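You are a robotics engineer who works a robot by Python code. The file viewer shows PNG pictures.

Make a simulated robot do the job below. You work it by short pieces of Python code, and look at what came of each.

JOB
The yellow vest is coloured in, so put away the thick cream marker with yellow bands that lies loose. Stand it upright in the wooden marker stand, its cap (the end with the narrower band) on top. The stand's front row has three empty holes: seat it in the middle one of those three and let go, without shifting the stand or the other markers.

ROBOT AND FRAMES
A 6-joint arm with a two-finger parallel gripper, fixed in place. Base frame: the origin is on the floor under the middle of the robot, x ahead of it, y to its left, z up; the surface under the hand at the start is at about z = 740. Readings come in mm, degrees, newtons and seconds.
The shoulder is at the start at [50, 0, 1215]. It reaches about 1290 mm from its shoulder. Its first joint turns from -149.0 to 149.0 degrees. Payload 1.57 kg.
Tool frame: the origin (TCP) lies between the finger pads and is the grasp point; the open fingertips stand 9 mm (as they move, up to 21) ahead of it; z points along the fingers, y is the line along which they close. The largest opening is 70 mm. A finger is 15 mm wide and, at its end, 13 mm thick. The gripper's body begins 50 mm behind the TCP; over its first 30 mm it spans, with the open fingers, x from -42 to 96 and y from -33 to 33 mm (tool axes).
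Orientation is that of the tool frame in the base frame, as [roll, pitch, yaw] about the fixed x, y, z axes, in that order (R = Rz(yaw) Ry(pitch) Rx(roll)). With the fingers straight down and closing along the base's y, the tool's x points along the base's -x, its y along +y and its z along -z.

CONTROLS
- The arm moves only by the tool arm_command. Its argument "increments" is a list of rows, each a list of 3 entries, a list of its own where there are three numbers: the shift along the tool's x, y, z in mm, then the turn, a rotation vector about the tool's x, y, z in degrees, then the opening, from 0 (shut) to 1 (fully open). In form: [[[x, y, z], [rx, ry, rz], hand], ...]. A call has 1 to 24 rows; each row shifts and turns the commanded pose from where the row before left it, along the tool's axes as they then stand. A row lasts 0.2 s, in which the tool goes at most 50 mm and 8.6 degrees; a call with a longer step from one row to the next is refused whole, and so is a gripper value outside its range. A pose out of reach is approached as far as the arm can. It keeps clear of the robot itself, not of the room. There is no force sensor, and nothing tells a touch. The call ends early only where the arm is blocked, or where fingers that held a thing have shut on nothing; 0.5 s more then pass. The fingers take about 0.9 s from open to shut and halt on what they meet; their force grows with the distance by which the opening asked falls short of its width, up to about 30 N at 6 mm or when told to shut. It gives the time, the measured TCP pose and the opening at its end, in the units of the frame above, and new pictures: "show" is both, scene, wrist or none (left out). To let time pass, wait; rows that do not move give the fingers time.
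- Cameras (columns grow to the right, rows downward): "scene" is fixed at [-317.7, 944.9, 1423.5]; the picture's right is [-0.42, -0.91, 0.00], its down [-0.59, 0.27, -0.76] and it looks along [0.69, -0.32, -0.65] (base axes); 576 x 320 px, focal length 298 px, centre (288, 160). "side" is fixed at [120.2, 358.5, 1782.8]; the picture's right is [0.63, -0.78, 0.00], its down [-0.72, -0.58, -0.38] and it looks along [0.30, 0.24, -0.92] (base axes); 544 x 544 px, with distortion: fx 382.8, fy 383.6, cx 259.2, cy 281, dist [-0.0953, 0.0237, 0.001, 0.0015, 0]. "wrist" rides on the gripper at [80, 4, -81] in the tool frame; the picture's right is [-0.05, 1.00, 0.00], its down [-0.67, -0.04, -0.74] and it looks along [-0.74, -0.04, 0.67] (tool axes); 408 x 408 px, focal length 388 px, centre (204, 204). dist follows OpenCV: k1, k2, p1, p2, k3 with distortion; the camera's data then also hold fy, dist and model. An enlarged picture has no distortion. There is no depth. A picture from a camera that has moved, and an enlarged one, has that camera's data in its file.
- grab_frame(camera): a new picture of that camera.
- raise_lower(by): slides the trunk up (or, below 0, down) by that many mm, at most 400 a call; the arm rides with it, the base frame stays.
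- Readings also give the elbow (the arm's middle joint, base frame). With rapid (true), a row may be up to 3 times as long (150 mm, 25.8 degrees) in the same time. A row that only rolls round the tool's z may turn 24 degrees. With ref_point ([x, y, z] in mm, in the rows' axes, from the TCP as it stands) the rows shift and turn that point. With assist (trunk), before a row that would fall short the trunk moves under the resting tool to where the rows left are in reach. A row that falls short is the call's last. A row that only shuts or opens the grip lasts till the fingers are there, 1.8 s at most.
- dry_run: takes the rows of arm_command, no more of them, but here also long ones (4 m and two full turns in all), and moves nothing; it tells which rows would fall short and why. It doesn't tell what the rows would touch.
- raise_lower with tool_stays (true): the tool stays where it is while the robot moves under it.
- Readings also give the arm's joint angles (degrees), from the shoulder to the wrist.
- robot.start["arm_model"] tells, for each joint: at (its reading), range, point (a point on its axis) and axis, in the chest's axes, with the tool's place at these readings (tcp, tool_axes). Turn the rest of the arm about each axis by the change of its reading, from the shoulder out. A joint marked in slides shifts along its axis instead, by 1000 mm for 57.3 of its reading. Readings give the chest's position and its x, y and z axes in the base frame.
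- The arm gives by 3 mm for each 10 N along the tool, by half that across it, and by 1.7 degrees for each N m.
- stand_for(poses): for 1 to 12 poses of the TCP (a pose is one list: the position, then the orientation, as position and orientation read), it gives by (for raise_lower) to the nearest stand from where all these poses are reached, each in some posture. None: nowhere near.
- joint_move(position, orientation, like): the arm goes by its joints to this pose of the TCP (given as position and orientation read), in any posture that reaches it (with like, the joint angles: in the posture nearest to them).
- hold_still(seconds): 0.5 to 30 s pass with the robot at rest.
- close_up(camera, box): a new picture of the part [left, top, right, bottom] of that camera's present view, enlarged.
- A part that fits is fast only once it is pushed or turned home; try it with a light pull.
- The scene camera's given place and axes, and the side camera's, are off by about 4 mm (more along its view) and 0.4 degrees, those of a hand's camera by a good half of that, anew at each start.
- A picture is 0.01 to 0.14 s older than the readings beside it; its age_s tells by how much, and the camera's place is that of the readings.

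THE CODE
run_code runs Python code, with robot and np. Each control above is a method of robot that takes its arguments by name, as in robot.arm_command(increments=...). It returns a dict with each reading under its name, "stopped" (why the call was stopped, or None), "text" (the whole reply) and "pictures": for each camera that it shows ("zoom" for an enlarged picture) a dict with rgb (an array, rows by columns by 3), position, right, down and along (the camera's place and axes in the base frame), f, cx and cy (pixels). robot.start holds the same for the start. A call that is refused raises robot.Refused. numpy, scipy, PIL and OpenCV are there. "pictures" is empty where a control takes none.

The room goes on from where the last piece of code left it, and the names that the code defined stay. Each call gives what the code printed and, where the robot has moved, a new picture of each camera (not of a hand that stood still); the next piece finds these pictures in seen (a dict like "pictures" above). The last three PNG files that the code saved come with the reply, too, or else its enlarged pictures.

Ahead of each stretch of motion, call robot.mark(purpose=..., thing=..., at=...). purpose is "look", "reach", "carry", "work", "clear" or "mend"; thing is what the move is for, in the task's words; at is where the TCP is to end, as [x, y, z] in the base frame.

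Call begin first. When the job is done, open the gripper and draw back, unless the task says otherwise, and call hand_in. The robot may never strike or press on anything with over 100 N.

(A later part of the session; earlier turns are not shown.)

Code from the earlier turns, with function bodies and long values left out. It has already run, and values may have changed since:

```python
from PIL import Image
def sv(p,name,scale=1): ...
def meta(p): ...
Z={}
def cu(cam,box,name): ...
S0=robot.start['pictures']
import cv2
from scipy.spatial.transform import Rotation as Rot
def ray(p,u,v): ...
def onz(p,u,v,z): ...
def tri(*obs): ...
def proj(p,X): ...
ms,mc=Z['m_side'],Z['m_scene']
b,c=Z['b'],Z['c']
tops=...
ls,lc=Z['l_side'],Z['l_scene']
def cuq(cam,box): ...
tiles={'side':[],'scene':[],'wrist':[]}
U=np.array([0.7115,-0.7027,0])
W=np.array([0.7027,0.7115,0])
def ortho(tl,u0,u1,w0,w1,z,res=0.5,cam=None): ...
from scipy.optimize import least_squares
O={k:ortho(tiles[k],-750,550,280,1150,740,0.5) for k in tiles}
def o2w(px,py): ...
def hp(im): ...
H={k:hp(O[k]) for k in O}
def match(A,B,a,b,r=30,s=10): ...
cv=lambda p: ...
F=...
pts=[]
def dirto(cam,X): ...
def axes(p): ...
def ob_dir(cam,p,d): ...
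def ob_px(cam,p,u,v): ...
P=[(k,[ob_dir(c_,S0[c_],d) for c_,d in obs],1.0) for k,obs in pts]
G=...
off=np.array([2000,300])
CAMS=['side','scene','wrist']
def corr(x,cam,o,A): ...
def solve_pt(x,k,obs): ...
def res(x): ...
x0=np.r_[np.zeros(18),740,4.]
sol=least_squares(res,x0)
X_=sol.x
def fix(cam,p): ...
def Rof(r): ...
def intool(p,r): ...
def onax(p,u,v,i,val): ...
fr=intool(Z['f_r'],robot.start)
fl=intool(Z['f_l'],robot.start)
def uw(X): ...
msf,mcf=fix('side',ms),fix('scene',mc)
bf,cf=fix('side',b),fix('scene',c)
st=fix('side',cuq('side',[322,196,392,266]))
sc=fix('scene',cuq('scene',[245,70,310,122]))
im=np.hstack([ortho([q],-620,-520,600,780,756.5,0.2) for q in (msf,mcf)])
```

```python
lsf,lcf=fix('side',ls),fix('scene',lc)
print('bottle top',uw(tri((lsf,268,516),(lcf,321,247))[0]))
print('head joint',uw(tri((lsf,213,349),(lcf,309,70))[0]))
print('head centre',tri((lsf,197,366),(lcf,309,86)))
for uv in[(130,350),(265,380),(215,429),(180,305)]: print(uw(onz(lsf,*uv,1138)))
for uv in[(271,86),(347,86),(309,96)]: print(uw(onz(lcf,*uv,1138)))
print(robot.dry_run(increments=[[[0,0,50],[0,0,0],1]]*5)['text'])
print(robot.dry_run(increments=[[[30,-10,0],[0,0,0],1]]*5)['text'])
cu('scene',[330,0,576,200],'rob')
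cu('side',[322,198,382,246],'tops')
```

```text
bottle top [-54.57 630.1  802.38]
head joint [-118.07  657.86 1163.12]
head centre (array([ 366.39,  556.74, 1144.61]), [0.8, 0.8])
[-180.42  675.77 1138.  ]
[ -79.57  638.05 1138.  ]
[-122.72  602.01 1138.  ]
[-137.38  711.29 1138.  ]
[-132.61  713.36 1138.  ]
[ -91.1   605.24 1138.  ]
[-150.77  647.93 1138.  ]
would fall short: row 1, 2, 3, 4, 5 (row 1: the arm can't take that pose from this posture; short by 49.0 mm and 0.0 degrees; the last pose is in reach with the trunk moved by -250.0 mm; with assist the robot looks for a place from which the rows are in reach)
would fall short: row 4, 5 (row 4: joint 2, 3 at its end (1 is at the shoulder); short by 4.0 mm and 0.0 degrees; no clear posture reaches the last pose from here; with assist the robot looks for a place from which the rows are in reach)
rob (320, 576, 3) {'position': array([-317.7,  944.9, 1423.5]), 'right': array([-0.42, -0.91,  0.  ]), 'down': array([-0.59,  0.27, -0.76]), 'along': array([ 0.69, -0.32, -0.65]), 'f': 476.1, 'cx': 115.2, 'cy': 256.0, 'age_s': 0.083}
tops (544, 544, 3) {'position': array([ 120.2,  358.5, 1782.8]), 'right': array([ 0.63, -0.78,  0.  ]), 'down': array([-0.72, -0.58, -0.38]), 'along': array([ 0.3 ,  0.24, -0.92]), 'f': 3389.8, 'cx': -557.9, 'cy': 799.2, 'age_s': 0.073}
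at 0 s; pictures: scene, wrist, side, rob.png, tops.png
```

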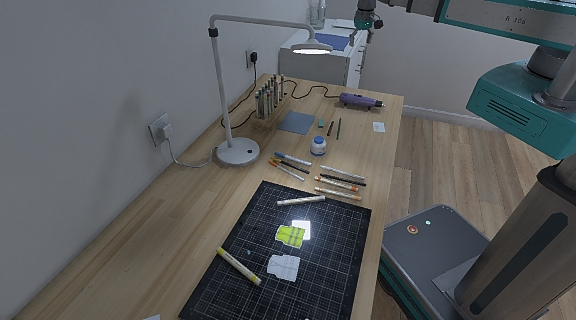

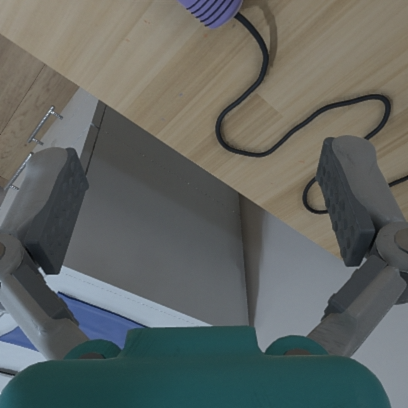

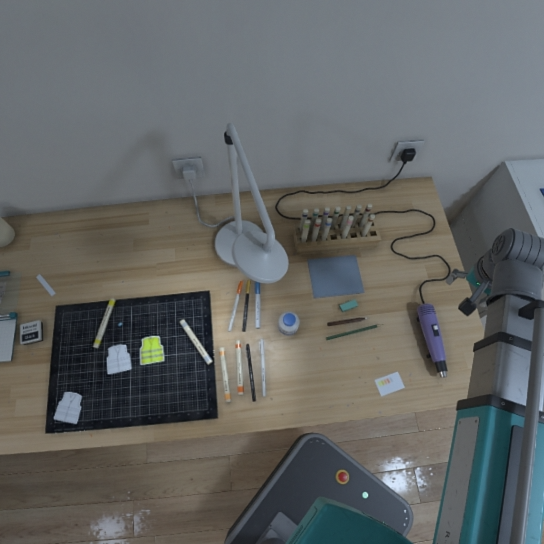

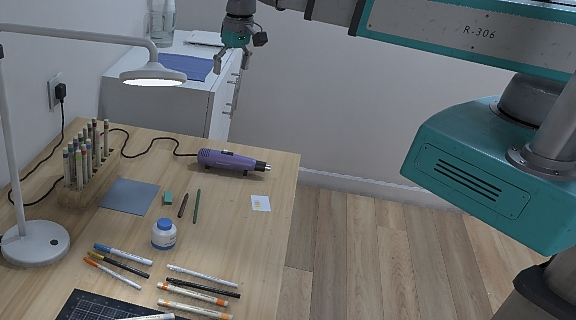

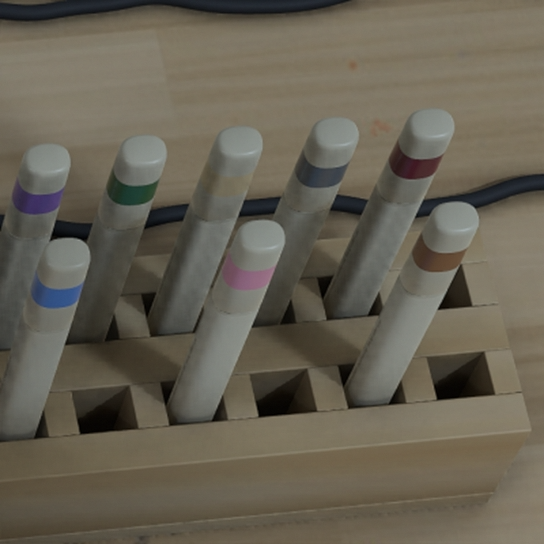

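```python
def B(u,w,z): return u*U+w*W+np.array([0,0,z])
def Rdown(az): # tool down, tool x toward azimuth az
    a=np.radians(az);x=np.array([np.cos(a),np.sin(a),0]);z=np.array([0,0,-1.]);return np.array([x,np.cross(z,x),z]).T
def rows(p0,R0,poses):
    out=[]
    for p,R,g in poses:
        out.append([[float(v) for v in R0.T@(p-p0)],[float(v) for v in np.degrees(Rot.from_matrix(R0.T@R).as_rotvec())],float(g)]);p0,R0=p,R
    return out
def prof(n,k=4):
    v=np.array([min(1,(i+.7)/k,(n-i-.3)/k) for i in range(n)]);return np.cumsum(v)/v.sum()
cap=B(-590.2,621.2,755.2);tail=B(-544.8,761.5,755.2);md=(tail-cap)/np.linalg.norm(tail-cap);maz=np.degrees(np.arctan2(md[1],md[0]));print(cap,tail,maz)
def reach_rows(p0):
    p1=cap+2*md;p1[2]=p0[2];mid=(p0+p1)/2-W*80
    t=np.linspace(0,1,400)[:,None];C=(1-t)**2*p0+2*t*(1-t)*mid+t*t*p1
    L=np.r_[0,np.cumsum(np.linalg.norm(np.diff(C,axis=0),axis=1))]
    poses=[]
    for i,s in enumerate(prof(24,4)):
        p=np.array([np.interp(s*L[-1],L,C[:,j]) for j in range(3)])
        poses.append((p,Rdown(180+maz*s),float(np.interp(i,[13,19],[1,0.46]))))
    return rows(p0,Rdown(180),poses)
rr=reach_rows(np.array(robot.start['position'],float))
print(max(np.linalg.norm(r[0]) for r in rr))
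print(robot.dry_run(increments=rr)['text'])
for dz in (2,4,10): print(robot.dry_run(increments=[[[0,0,dz],[0,0,0],1]])['text'])
Rp=np.array([[0,0,1.],np.cross(W,[0,0,1.]),W]).T
e=lambda R:[float(v) for v in Rot.from_matrix(R).as_euler('xyz',degrees=True)]
print(robot.stand_for(poses=[[float(v) for v in B(171,848,900)]+e(Rp)])['text'])
print(robot.stand_for(poses=[[19,858,772]+e(Rdown(180+maz))])['text'])
```

```text
[ 16.59 856.72 755.2 ] [147.48 924.64 755.2 ] 27.42534244983561
44.23078047492666
every row is in reach
every row is in reach
would fall short: row 1 (row 1: the arm can't take that pose from this posture; short by 4.0 mm and 0.0 degrees; no clear posture reaches the last pose from here; with assist the robot looks for a place from which the rows are in reach)
would fall short: row 1 (row 1: the arm can't take that pose from this posture; short by 10.0 mm and 0.0 degrees; no clear posture reaches the last pose from here; with assist the robot looks for a place from which the rows are in reach)
solution.py:74: UserWarning: Gimbal lock detected. Setting third angle to zero since it is not possible to uniquely determine all angles.
by: None
by: None
at 0 s; pictures: scene, wrist, side
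```

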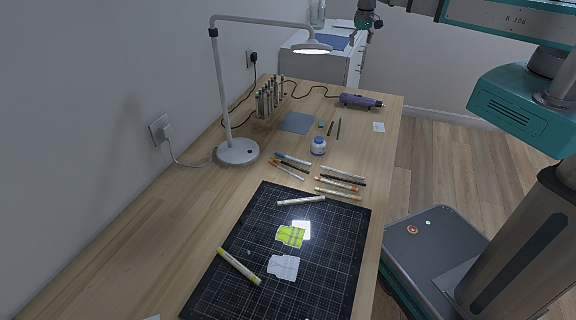

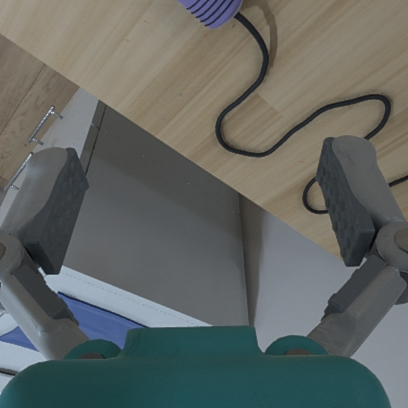

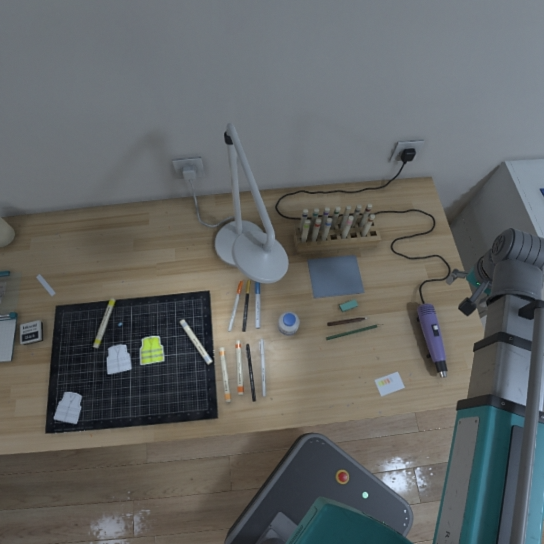

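```python
import warnings;warnings.filterwarnings('ignore')
print(robot.stand_for(poses=[[float(v) for v in B(171,848,916)]+e(Rp)])['text'])
print(robot.stand_for(poses=[[19,858,780.5]+e(Rdown(180+maz))])['text'])
SH=np.array([49.2,0.8]);LW=186.0
def fk(az,r,j5,j6,j7,zs):
    Rz=Rot.from_euler('z',az,degrees=True).as_matrix()
    Rw=Rz@Rot.from_euler('x',j5,degrees=True).as_matrix()@Rot.from_euler('y',-(j6+90),degrees=True).as_matrix()@Rot.from_euler('z',-j7,degrees=True).as_matrix()@Rdown(180)
    wc=np.r_[SH,zs]+Rz[:,0]*r
    return wc+LW*Rw[:,2],Rw,wc
def ik(p,R,q0):
    def f(q):
        P_,R_,_=fk(*q);return np.r_[P_-p,200*Rot.from_matrix(R_.T@R).as_rotvec()]
    return least_squares(f,q0).x
print(fk(18.86,610.3,0,-90,18.85,1216.6))
qa=ik(np.r_[(cap+2*md)[:2],830],Rdown(180+maz),[90,850,0,-90,60,1000]);print(qa)
qb=ik(B(171,848,1016),Rp,[33,640,90,-12,90,1000]);print(qb)
P0=np.array(robot.start['position'],float)
poses=[]
for s in np.linspace(0,1,12):
    q=qa+(qb-qa)*s;q[5]=1216.7;p,R,_=fk(*q);poses.append((p,R,1))
print(robot.dry_run(increments=rows(P0,Rdown(180),poses))['text'])
```

```text
by: -300.0
by: None
(array([ 626.73,  198.08, 1030.6 ]), array([[-1., -0.,  0.],
       [-0.,  1.,  0.],
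       [ 0.,  0., -1.]]), array([ 626.73,  198.08, 1216.6 ]))
[  92.06  857.39    0.    -90.     64.64 1016.  ]
[  33.07  641.57   90.    -12.29   90.   1016.  ]
would fall short: row 1, 2 (row 1: the arm can't take that pose from this posture; short by 125.0 mm and 4.0 degrees; another posture of the arm reaches the last pose; with assist the robot looks for a place from which the rows are in reach)
at 0 s; pictures: scene, wrist, side
```

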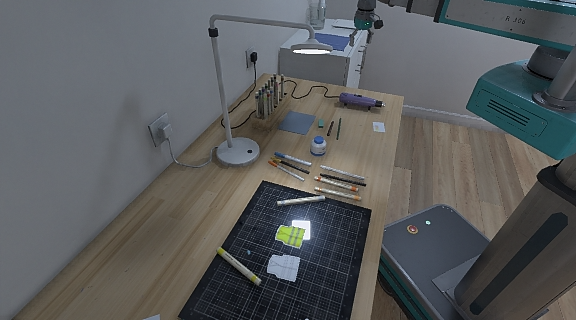

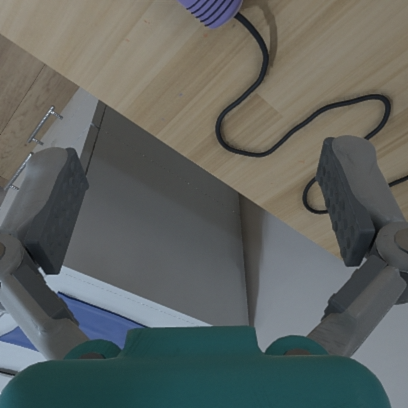

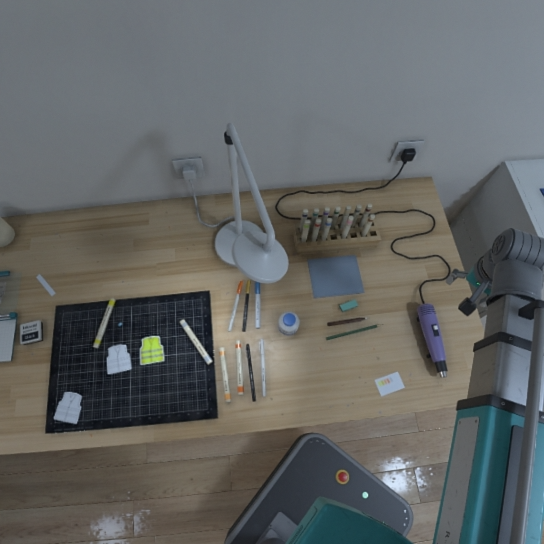

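```python
for az in (60,70,75,80,85,88,92,96,105):
    p,R,_=fk(az,857,0,-90,64.6,1216.7)
    print(az,robot.dry_run(increments=rows(P0,Rdown(180),[(p,R,1)]))['text'], robot.stand_for(poses=[[float(v) for v in p]+e(R)])['text'],robot.stand_for(poses=[[float(v) for v in p-[0,0,250]]+e(R)])['text'])
p=P0.copy();R=Rdown(180)
for r_ in rr: p=p+R@r_[0];R=R@Rot.from_rotvec(np.radians(r_[1])).as_matrix()
print(p,R)
print(robot.dry_run(increments=rr)['text'])
sv(S0['scene'],'sc2.png',2)
```

```text
60 every row is in reach by: None by: None
70 every row is in reach by: None by: None
75 every row is in reach by: None by: None
80 would fall short: row 1 (row 1: the arm can't take that pose from this posture; short by 25.0 mm and 0.0 degrees; another posture of the arm reaches the last pose; with assist the robot looks for a place from which the rows are in reach) by: None by: None
85 would fall short: row 1 (row 1: the arm can't take that pose from this posture; short by 74.0 mm and 2.0 degrees; another posture of the arm reaches the last pose; with assist the robot looks for a place from which the rows are in reach) by: None by: None
88 would fall short: row 1 (row 1: the arm can't take that pose from this posture; short by 120.0 mm and 4.0 degrees; another posture of the arm reaches the last pose; with assist the robot looks for a place from which the rows are in reach) by: None by: None
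92 would fall short: row 1 (row 1: the arm can't take that pose from this posture; short by 125.0 mm and 4.0 degrees; another posture of the arm reaches the last pose; with assist the robot looks for a place from which the rows are in reach) by: None by: None
96 would fall short: row 1 (row 1: the arm can't take that pose from this posture; short by 173.0 mm and 6.0 degrees; another posture of the arm reaches the last pose; with assist the robot looks for a place from which the rows are in reach) by: None by: None
105 would fall short: row 1 (row 1: the arm can't take that pose from this posture; short by 267.0 mm and 11.0 degrees; no clear posture reaches the last pose from here; with assist the robot looks for a place from which the rows are in reach) by: None by: None
[  18.37  857.64 1030.7 ] [[-0.89 -0.46  0.  ]
 [-0.46  0.89  0.  ]
 [ 0.    0.   -1.  ]]
every row is in reach
at 0 s; pictures: scene, wrist, side, sc2.png
```

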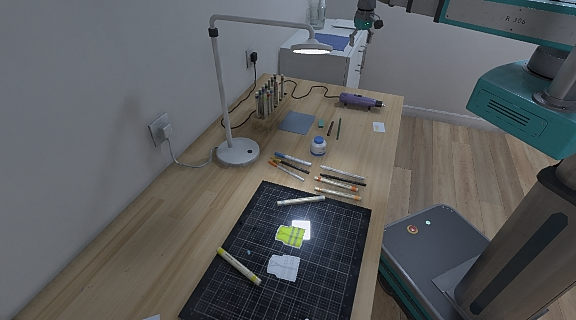

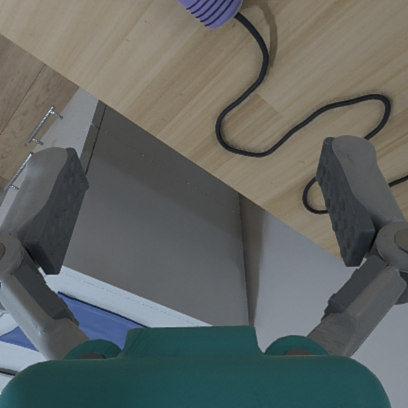

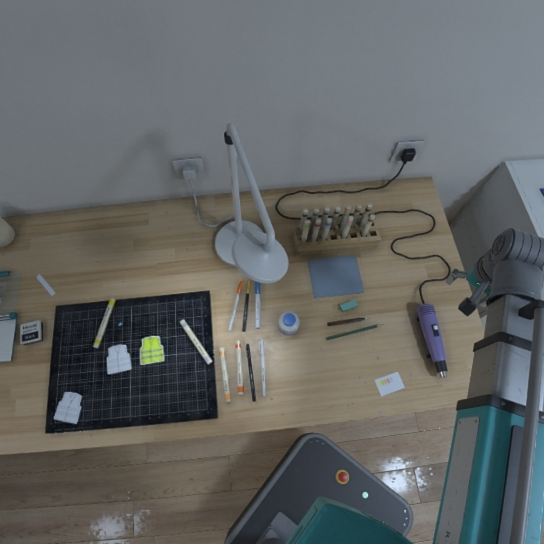

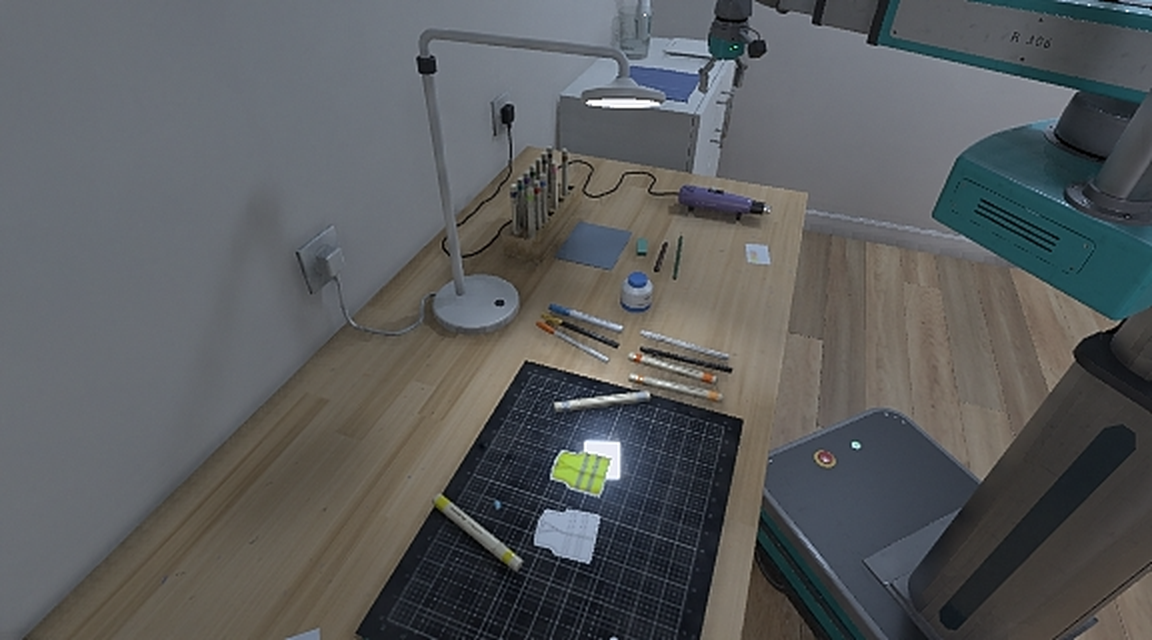

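```python
robot.mark(purpose='reach',thing='thick cream marker with yellow bands',at=[18.4,857.6,772])
r1=robot.raise_lower(by=-180);print(r1['text'])
W1=robot.grab_frame(camera='wrist')['pictures']['wrist']
rr=reach_rows(np.array(r1['position'],float))
d=robot.dry_run(increments=rr)['text'];print(d)
if d.startswith('every') and r1['stopped'] is None and abs(r1['position'][2]-850)<8:
    r2=robot.arm_command(increments=rr);print(r2['text'])
```

```text
time: 2.4
position: [628.0, 197.8, 848.4]
orientation: [180.0, 0.1, 180.0]
opening: 69.3
joint angles: [-18.9, 0.0, 4.5, 3.0, 0.0, -90.0, 18.9]
elbow: [531.6, 164.6, 1035.6]
trunk travel left (down, up): [-530.0, 440.0]
chest position: [-0.4, -0.1, 1034.4]
chest axes: [[1.0, 0.0, -0.0001], [0.0, 1.0, 0.0], [0.0001, 0.0, 1.0]]
every row is in reach
time: 7.5
position: [19.0, 858.0, 850.0]
orientation: [-179.9, 0.1, -152.6]
opening: 31.8
joint angles: [-92.2, 0.0, 11.5, 10.3, -0.1, -90.1, 64.8]
elbow: [21.7, 757.9, 1035.1]
joints allow a turn about the tool's z of: [100.0, -230.0]
trunk travel left (down, up): [-530.0, 440.0]
chest position: [0.3, -0.1, 1034.8]
chest axes: [[1.0, 0.0, 0.0001], [0.0, 1.0, -0.0002], [-0.0001, 0.0002, 1.0]]
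at 7 s; pictures: scene, wrist, side
```

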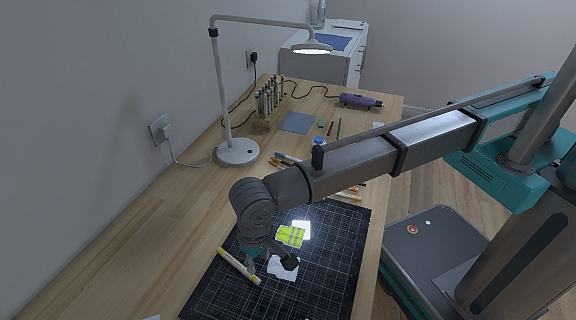

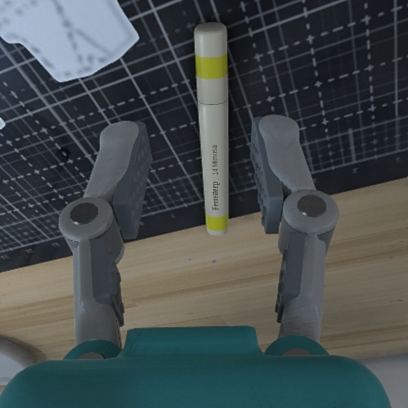

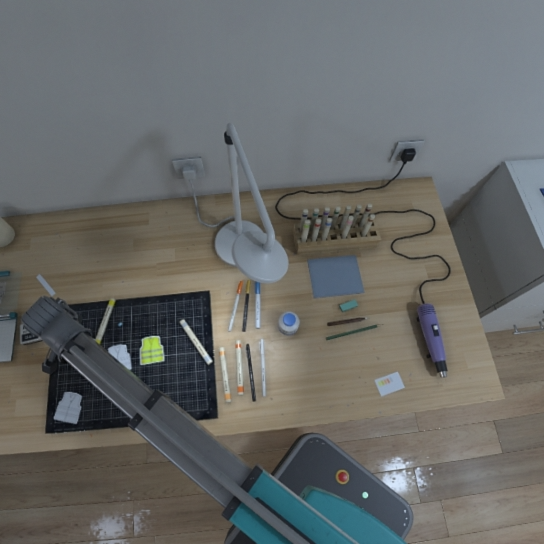

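```python
W2=seen['wrist'];print(meta(intool(W2,r2)));print(meta(intool(W1,r1)))
t2=[cuq('wrist',[x,y,x+144,y+144]) for x in (0,132,264) for y in (0,132,264)]
ZM=X_[18]+X_[19];ZT=X_[18]
sidef=[fix('side',p) for p in tiles['side']]
Oa=ortho(sidef,-720,-400,580,900,ZM,0.4);Ob=ortho(t2,-720,-400,580,900,ZM,0.4)
Image.fromarray(np.hstack([Oa,Ob])).save('o4.png')
g_s=cuq('scene',[226,242,290,292]);sv(g_s,'g_s.png',2)
g_w=cuq('wrist',[80,10,320,250]);sv(g_w,'g_w.png',2)
```

```text
{'position': array([ 82.39,   5.81, -78.25]), 'right': array([-0.05,  1.  ,  0.  ]), 'down': array([-0.67, -0.03, -0.74]), 'along': array([-0.74, -0.04,  0.67]), 'f': 387.5, 'cx': 204.0, 'cy': 204.0, 'age_s': 0.065}
{'position': array([ 79.66,   4.6 , -79.84]), 'right': array([-0.05,  1.  , -0.  ]), 'down': array([-0.67, -0.04, -0.74]), 'along': array([-0.74, -0.04,  0.67]), 'f': 387.5, 'cx': 204.0, 'cy': 204.0, 'age_s': 0.088}
at 7 s; pictures: o4.png, g_s.png, g_w.png
```

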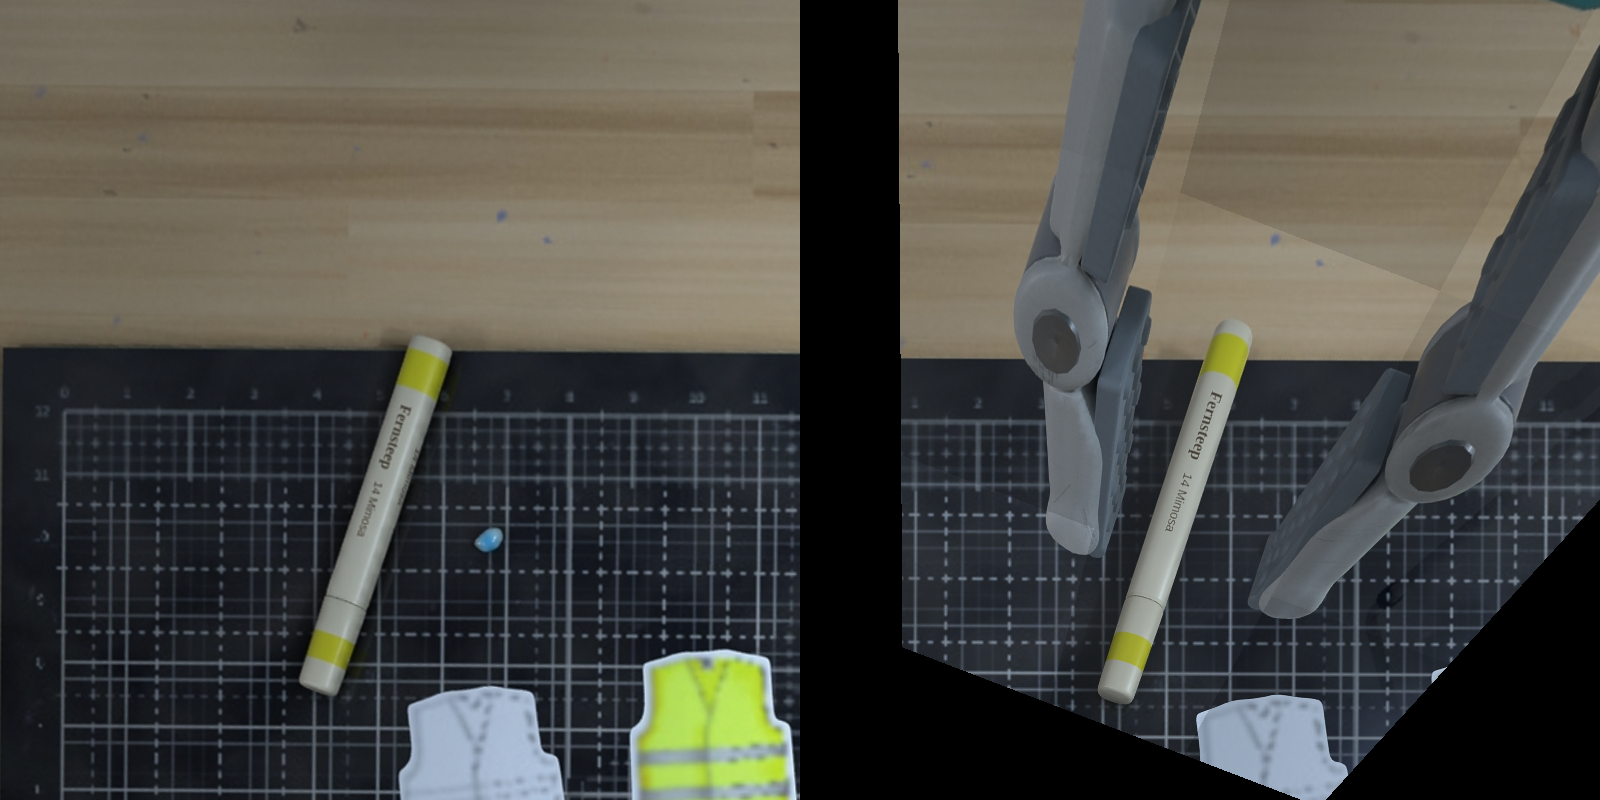

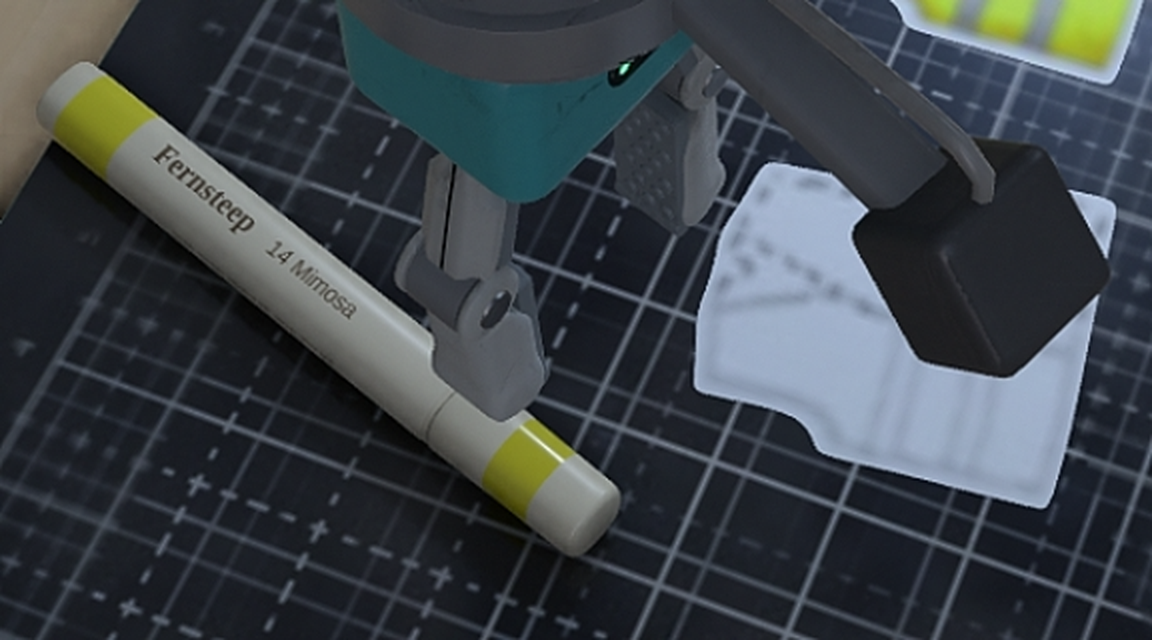

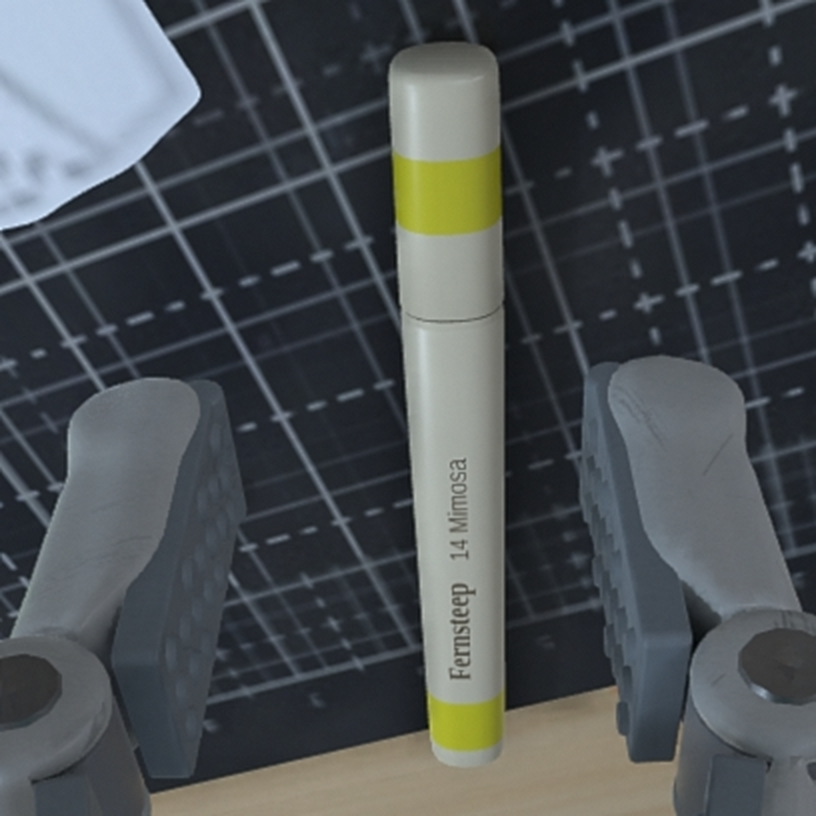

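```python
def setpose(p,o,A):
    q=dict(p);q['position']=o;q['right'],q['down'],q['along']=A.T;return q
def pnp(o,A,Xs,xys):
    def f(x):
        o2=o+x[:3];A2=A@Rot.from_rotvec(x[3:]).as_matrix();v=(Xs-o2)@A2
        return ((v[:,:2]/v[:,2:]-xys)*v[:,2:]).ravel()
    s=least_squares(f,np.zeros(6),loss='soft_l1',f_scale=.2);x=s.x
    print('pnp',x[:3],np.degrees(x[3:]),'rms',np.sqrt(np.mean(s.fun**2)),len(Xs))
    return o+x[:3],A@Rot.from_rotvec(x[3:]).as_matrix()
def xyof(o,A,X): v=(X-o)@A;return v[:2]/v[2]
ow,Aw=np.array(W2['position'],float),axes(W2)
pw=lambda p,z:B(-720+p[0]*.4,900-p[1]*.4,z)
init=[((253,665),(1039-800,672)),((443,570),(1230-800,579)),((190,413),(978-800,422)),((408,704),(1197-800,712)),((532,693),(1321-800,700)),((507,414),(1294-800,423))]
Xs=np.array([pw(a,ZM) for a,_ in init]);xys=np.array([xyof(ow,Aw,pw(b_,ZM)) for _,b_ in init])
sh=np.mean([pw(a,ZM)-pw(b_,ZM) for a,b_ in init],0);print(sh);ow=ow+sh
for it in range(3):
    tl=[setpose(p,ow,Aw) for p in t2];Xs=[];xys=[]
    for z,L in((ZM,[(160,420),(190,470),(160,570),(225,570),(190,640),(255,660),(290,610),(425,600),(412,650),(412,708),(490,700),(535,700),(505,420),(480,470),(570,665),(650,560),(700,540),(660,605),(765,430),(545,760)]),(ZT,[(501,216),(547,240),(146,97),(143,138),(755,95),(642,20)])):
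        Ha=hp(ortho(sidef,-720,-400,580,900,z,0.4));Hb=hp(ortho(tl,-720,-400,580,900,z,0.4))
        for a in L:
            a=np.clip(a,30,769)
            A_,B_,mx=match(Ha,Hb,np.array(a),np.array(a),r=20,s=7)
            if B_ is not None and mx>.7: Xs.append(pw(A_,z));xys.append(xyof(ow,Aw,pw(B_,z)))
    ow,Aw=pnp(ow,Aw,np.array(Xs),np.array(xys))
print(ow,W2['position'],np.degrees(Rot.from_matrix(Aw@axes(W2).T).as_rotvec()))
gw=setpose(g_w,ow,Aw);gs=fix('scene',g_s)
R2=Rof(r2)
def rel(X): return R2.T@(X-cap)
pin,er=tri((gw,783/2,665/2),(gs,496/2,309/2));print('R pin',pin,er,rel(pin))
tipL,er=tri((gw,219/2,383/2),(gs,674/2,233/2));print('L tip near',tipL,er,rel(tipL))
tipL2,er=tri((gw,246/2,512/2),(gs,616/2,193/2));print('L tip far',tipL2,er,rel(tipL2))
ce,er=tri((gw,443/2,60/2),(gs,598/2,524/2));print('cap end',ce,er,rel(ce))
tx,er=tri((gw,460/2,467/2),(gs,349/2,309/2));print('text a',tx,er,rel(tx))
tx,er=tri((gw,460/2,556/2),(gs,272/2,249/2));print('text 1',tx,er,rel(tx))
g2=cuq('wrist',[50,90,350,390]);sv(g2,'g2.png',3)
```

```text
[ 5.81 -1.14  0.  ]
pnp [-0.13  0.73  0.44] [ 0.04 -0.16  0.12] rms 0.056884883289766736 24
pnp [-0.01  0.01  0.  ] [-0. -0.  0.] rms 0.05366208450567913 24
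pnp [-0.  0. -0.] [-0. -0.  0.] rms 0.05360677985650475 24
[-51.33 824.89 928.54] [-57.  825.3 928.1] [-0.04  0.03 -0.2 ]
R pin [  0.35 875.08 868.25] [0.0, 0.0] [   5.77   23.58 -113.1 ]
L tip near [ 23.11 837.35 829.48] [0.3, 0.3] [  3.   -20.32 -74.25]
L tip far [ 32.88 844.07 833.36] [0.3, 0.3] [ -8.78 -18.86 -78.12]
cap end [ 17.08 857.98 755.15] [0.0, 0.0] [-1.01  0.89  0.05]
text a [ 73.2  886.93 761.8 ] [0.1, 0.1] [-64.17   0.76  -6.49]
text 1 [ 92.77 896.35 759.83] [0.1, 0.1] [-85.88   0.12  -4.48]
at 7 s; pictures: g2.png
```

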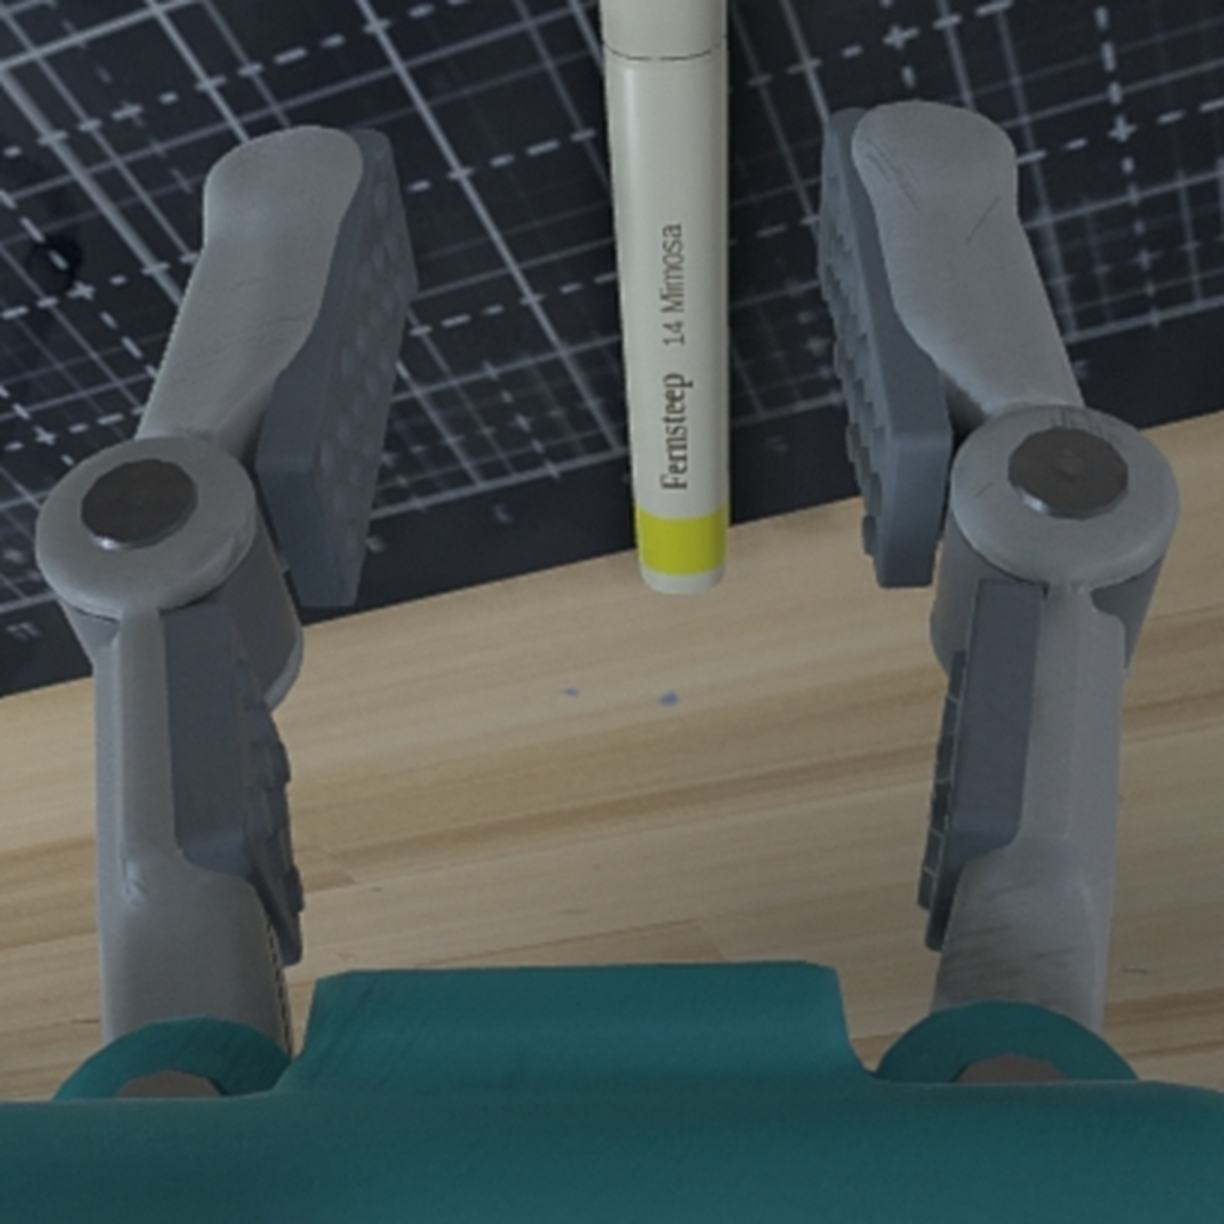

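```python
def inframe(p,o,R):
    return setpose(p,R.T@(np.array(p['position'])-o),R.T@axes(p))
Rg=Rdown(180+maz)
g2t=inframe(setpose(g2,ow,Aw),cap,Rg);print(g2t['position'])
pinr=Rg.T@(pin-cap)
pr=onax(g2t,1068/3,468/3,0,pinr[0]);pl=onax(g2t,139/3,501/3,0,pinr[0]);print(pr,pl);yc=(pr[1]+pl[1])/2;print('yc',yc)
def sym(p,l,r,yc,s=3):
    o1,d1=ray(p,l[0]/s,l[1]/s);o2,d2=ray(p,r[0]/s,r[1]/s)
    o1=o1.copy();o1[1]=2*yc-o1[1];d1=d1*[1,-1,1]
    t=np.linalg.lstsq(np.array([d1,-d2]).T,o2-o1,rcond=None)[0];X=(o1+t[0]*d1+o2+t[1]*d2)/2;X[1]-=yc
    return X,np.linalg.norm(o1+t[0]*d1-o2-t[1]*d2)
for n,l,r_ in[('tip near',(388,134),(829,113)),('back near in',(314,472),(896,450)),('back near out',(255,474),(952,448)),('back far in',(355,605),(879,587)),('back far out',(304,607),(929,585)),('tip far',(417,292),(817,275)),('palm',(316,978),(834,964)),('outer',(204,190),(1016,162))]:
    print(n,sym(g2t,l,r_,yc))
gwt=inframe(gw,cap,Rg)
for uv in[(389,85),(499,80),(394,200),(502,200),(401,310),(504,308),(428,720),(505,718),(466,766),(443,42)]: print(uv,onax(gwt,uv[0]/2,uv[1]/2,2,0))
# overlay a pad model on the scene picture
def draw(p,segs,name,s=2):
    im=cv2.resize(np.asarray(p['rgb']).astype(np.uint8),None,fx=s,fy=s,interpolation=cv2.INTER_CUBIC)
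    im=np.clip(im.astype(float)*1.35,0,255).astype(np.uint8)
    for a,b_ in segs:
        A=(proj(p,a)*s-.5)*16;B_=(proj(p,b_)*s-.5)*16;cv2.line(im,tuple(int(v) for v in A),tuple(int(v) for v in B_),(255,0,0),1,cv2.LINE_AA,4)
    Image.fromarray(im).save(name)
g3=fix('scene',cuq('scene',[243,242,275,278]));draw(g3,[],'g3.png',3);print(meta(g3))
```

```text
[  74.94    3.04 -173.34]
[   5.96   24.17 -112.81] [   5.96  -29.97 -112.86]
yc -2.901828275296147
tip near (array([  4.47,  16.46, -75.82]), np.float64(0.0796967901102977))
back near in (array([   2.63,   18.01, -107.99]), np.float64(0.08045637913029294))
back near out (array([   4.5 ,   21.01, -109.68]), np.float64(0.07294661007115616))
back far in (array([  -9.72,   17.61, -109.07]), np.float64(0.09220143271702667))
back far out (array([  -8.47,   20.7 , -110.02]), np.float64(0.14327850998890088))
tip far (array([ -6.67,  15.52, -81.11]), np.float64(0.05894225249983983))
palm (array([  12.52,   10.75, -145.28]), np.float64(0.12082533339581028))
outer (array([  5.05,  28.97, -82.85]), np.float64(0.5210204383358681))
(389, 85) [-3.88 -6.4   0.  ]
(499, 80) [-4.02  8.17  0.  ]
(394, 200) [-20.32  -6.93   0.  ]
(502, 200) [-21.16   8.36   0.  ]
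(401, 310) [-38.37  -7.18   0.  ]
(504, 308) [-38.88   8.46   0.  ]
(428, 720) [-136.89   -8.33    0.  ]
(505, 718) [-137.08    7.65    0.  ]
(466, 766) [-153.03   -0.95    0.  ]
(443, 42) [1.33 1.   0.  ]
{'position': array([-322.66,  946.68, 1428.89]), 'right': array([-0.42, -0.91,  0.01]), 'down': array([-0.59,  0.27, -0.76]), 'along': array([ 0.69, -0.32, -0.65]), 'f': 2644.9, 'cx': 545.8, 'cy': -728.9, 'age_s': 0.073}
at 7 s; pictures: g3.png
```

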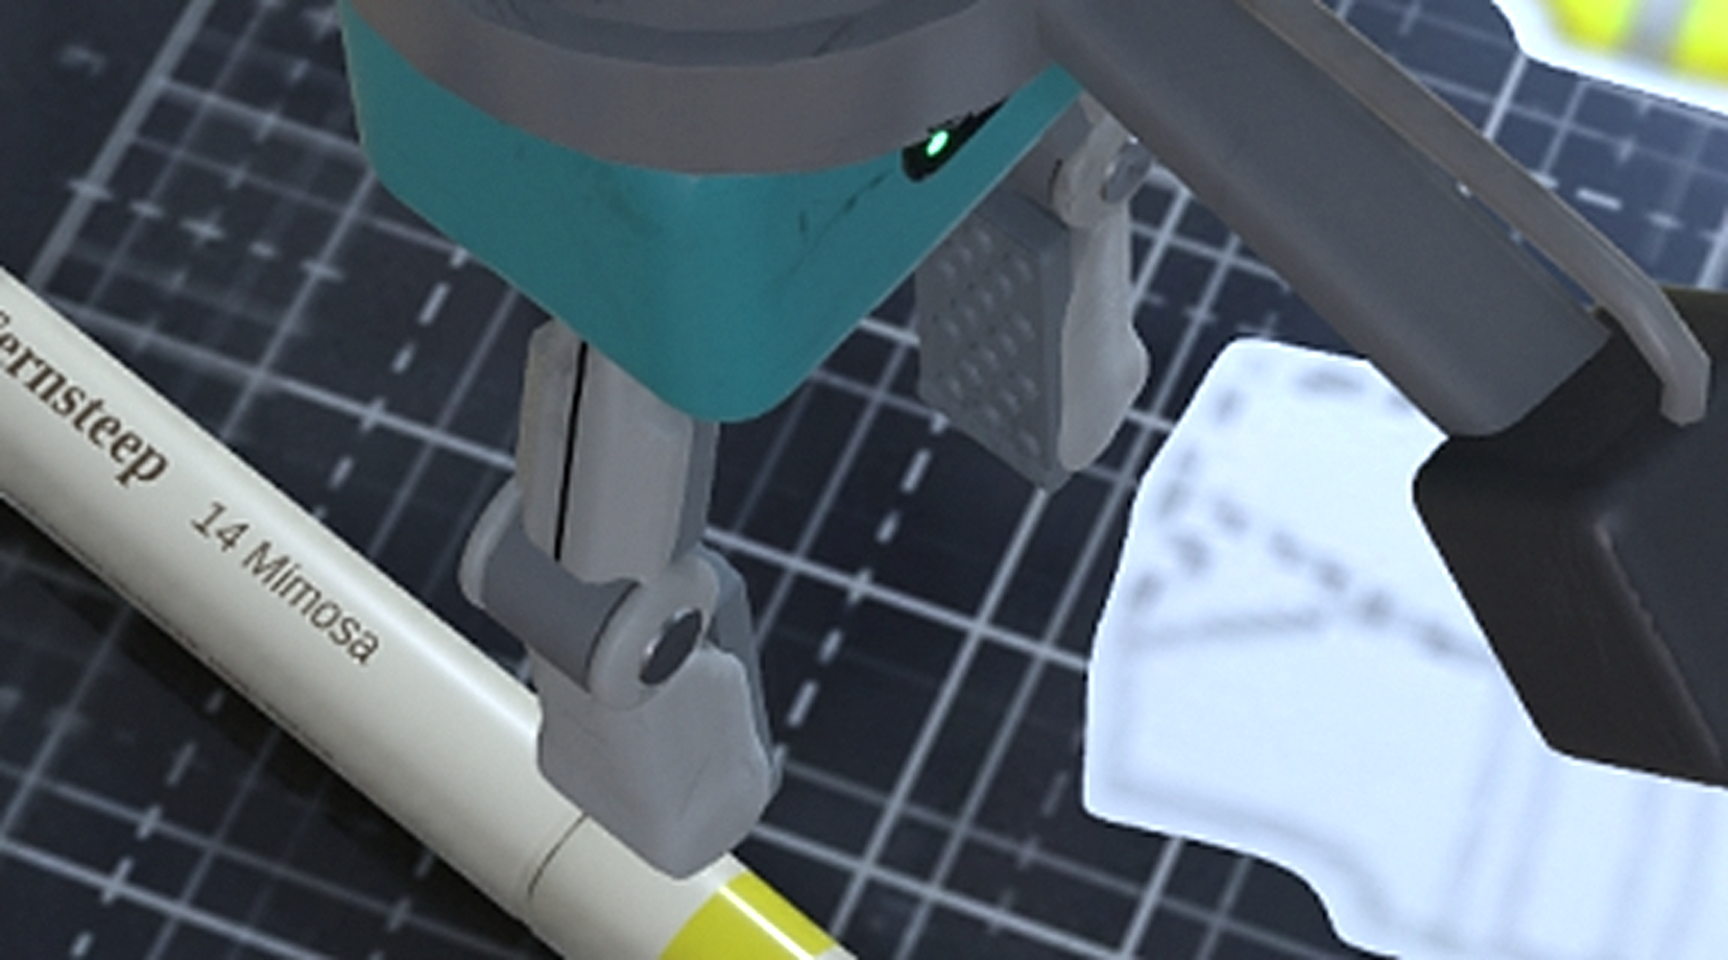

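```python
g3t=inframe(g3,cap,Rg)
print('pinR',tri((g2t,1068/3,468/3),(g3t,673/3,647/3)),'pinL',tri((g2t,139/3,501/3),(g3t,1127/3,173/3)))
for uv in[(1047,490),(922,394),(1042,262)]:
    print(uv,onax(g3t,uv[0]/3,uv[1]/3,1,yc-16.8))
for uv in[(388,134),(417,292),(314,472),(355,605)]: print('L',uv,onax(g2t,uv[0]/3,uv[1]/3,1,yc-16.8))
for uv in[(829,113),(817,275),(896,450),(879,587)]: print('R',uv,onax(g2t,uv[0]/3,uv[1]/3,1,yc+16.8))
```

```text
pinR (array([   6.41,   23.99, -113.25]), [0.0, 0.0]) pinL (array([   6.76,  -29.31, -113.47]), [0.3, 0.3])
(1047, 490) [  4.29 -19.7  -76.01]
(922, 394) [ -9.57 -19.7  -76.62]
(1042, 262) [   5.68  -19.7  -111.12]
L (388, 134) [  3.35 -19.7  -74.34]
L (417, 292) [-11.55 -19.7  -75.65]
L (314, 472) [   6.26  -19.7  -111.32]
L (355, 605) [  -6.82  -19.7  -111.33]
R (829, 113) [  2.2   13.9  -72.61]
R (817, 275) [-17.51  13.9  -68.81]
R (896, 450) [   9.9    13.9  -114.52]
R (879, 587) [  -3.79   13.9  -113.52]
at 7 s; pictures: none, as the robot has not moved
```

```python
pg=np.array(r2['position'])+R2@np.array([-2.3,3.6,79.5])
robot.mark(purpose='reach',thing='thick cream marker with yellow bands',at=[float(v) for v in pg])
r3=robot.arm_command(increments=[[[-2.3,3.6,0],[0,0,0.5],0.46]]);print(r3['text'])
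r4=robot.raise_lower(by=-79.5);print(r4['text'])
g4=fix('scene',cuq('scene',[236,256,290,296]));draw(g4,[],'g4.png',3)
w4=cuq('wrist',[50,90,350,390]);sv(w4,'w4.png',3)
```

```text
time: 8.0
position: [17.9, 861.5, 847.9]
orientation: [-179.8, 0.0, -153.1]
opening: 31.8
joint angles: [-92.1, 0.0, 11.6, 10.4, -0.1, -90.2, 65.3]
elbow: [20.6, 762.2, 1034.9]
joints allow a turn about the tool's z of: [100.0, -230.0]
trunk travel left (down, up): [-530.0, 440.0]
chest position: [0.3, -0.1, 1034.8]
chest axes: [[1.0, 0.0, 0.0001], [0.0, 1.0, -0.0002], [-0.0001, 0.0002, 1.0]]
time: 9.4
position: [18.3, 861.6, 769.7]
orientation: [-179.8, 0.0, -153.1]
opening: 31.8
joint angles: [-92.1, 0.0, 11.6, 10.4, -0.1, -90.1, 65.3]
elbow: [21.3, 761.4, 955.5]
trunk travel left (down, up): [-451.0, 519.0]
chest position: [-0.0, -0.0, 956.0]
chest axes: [[1.0, 0.0, 0.0001], [0.0, 1.0, -0.0001], [-0.0001, 0.0001, 1.0]]
at 9 s; pictures: scene, wrist, side, g4.png, w4.png
```

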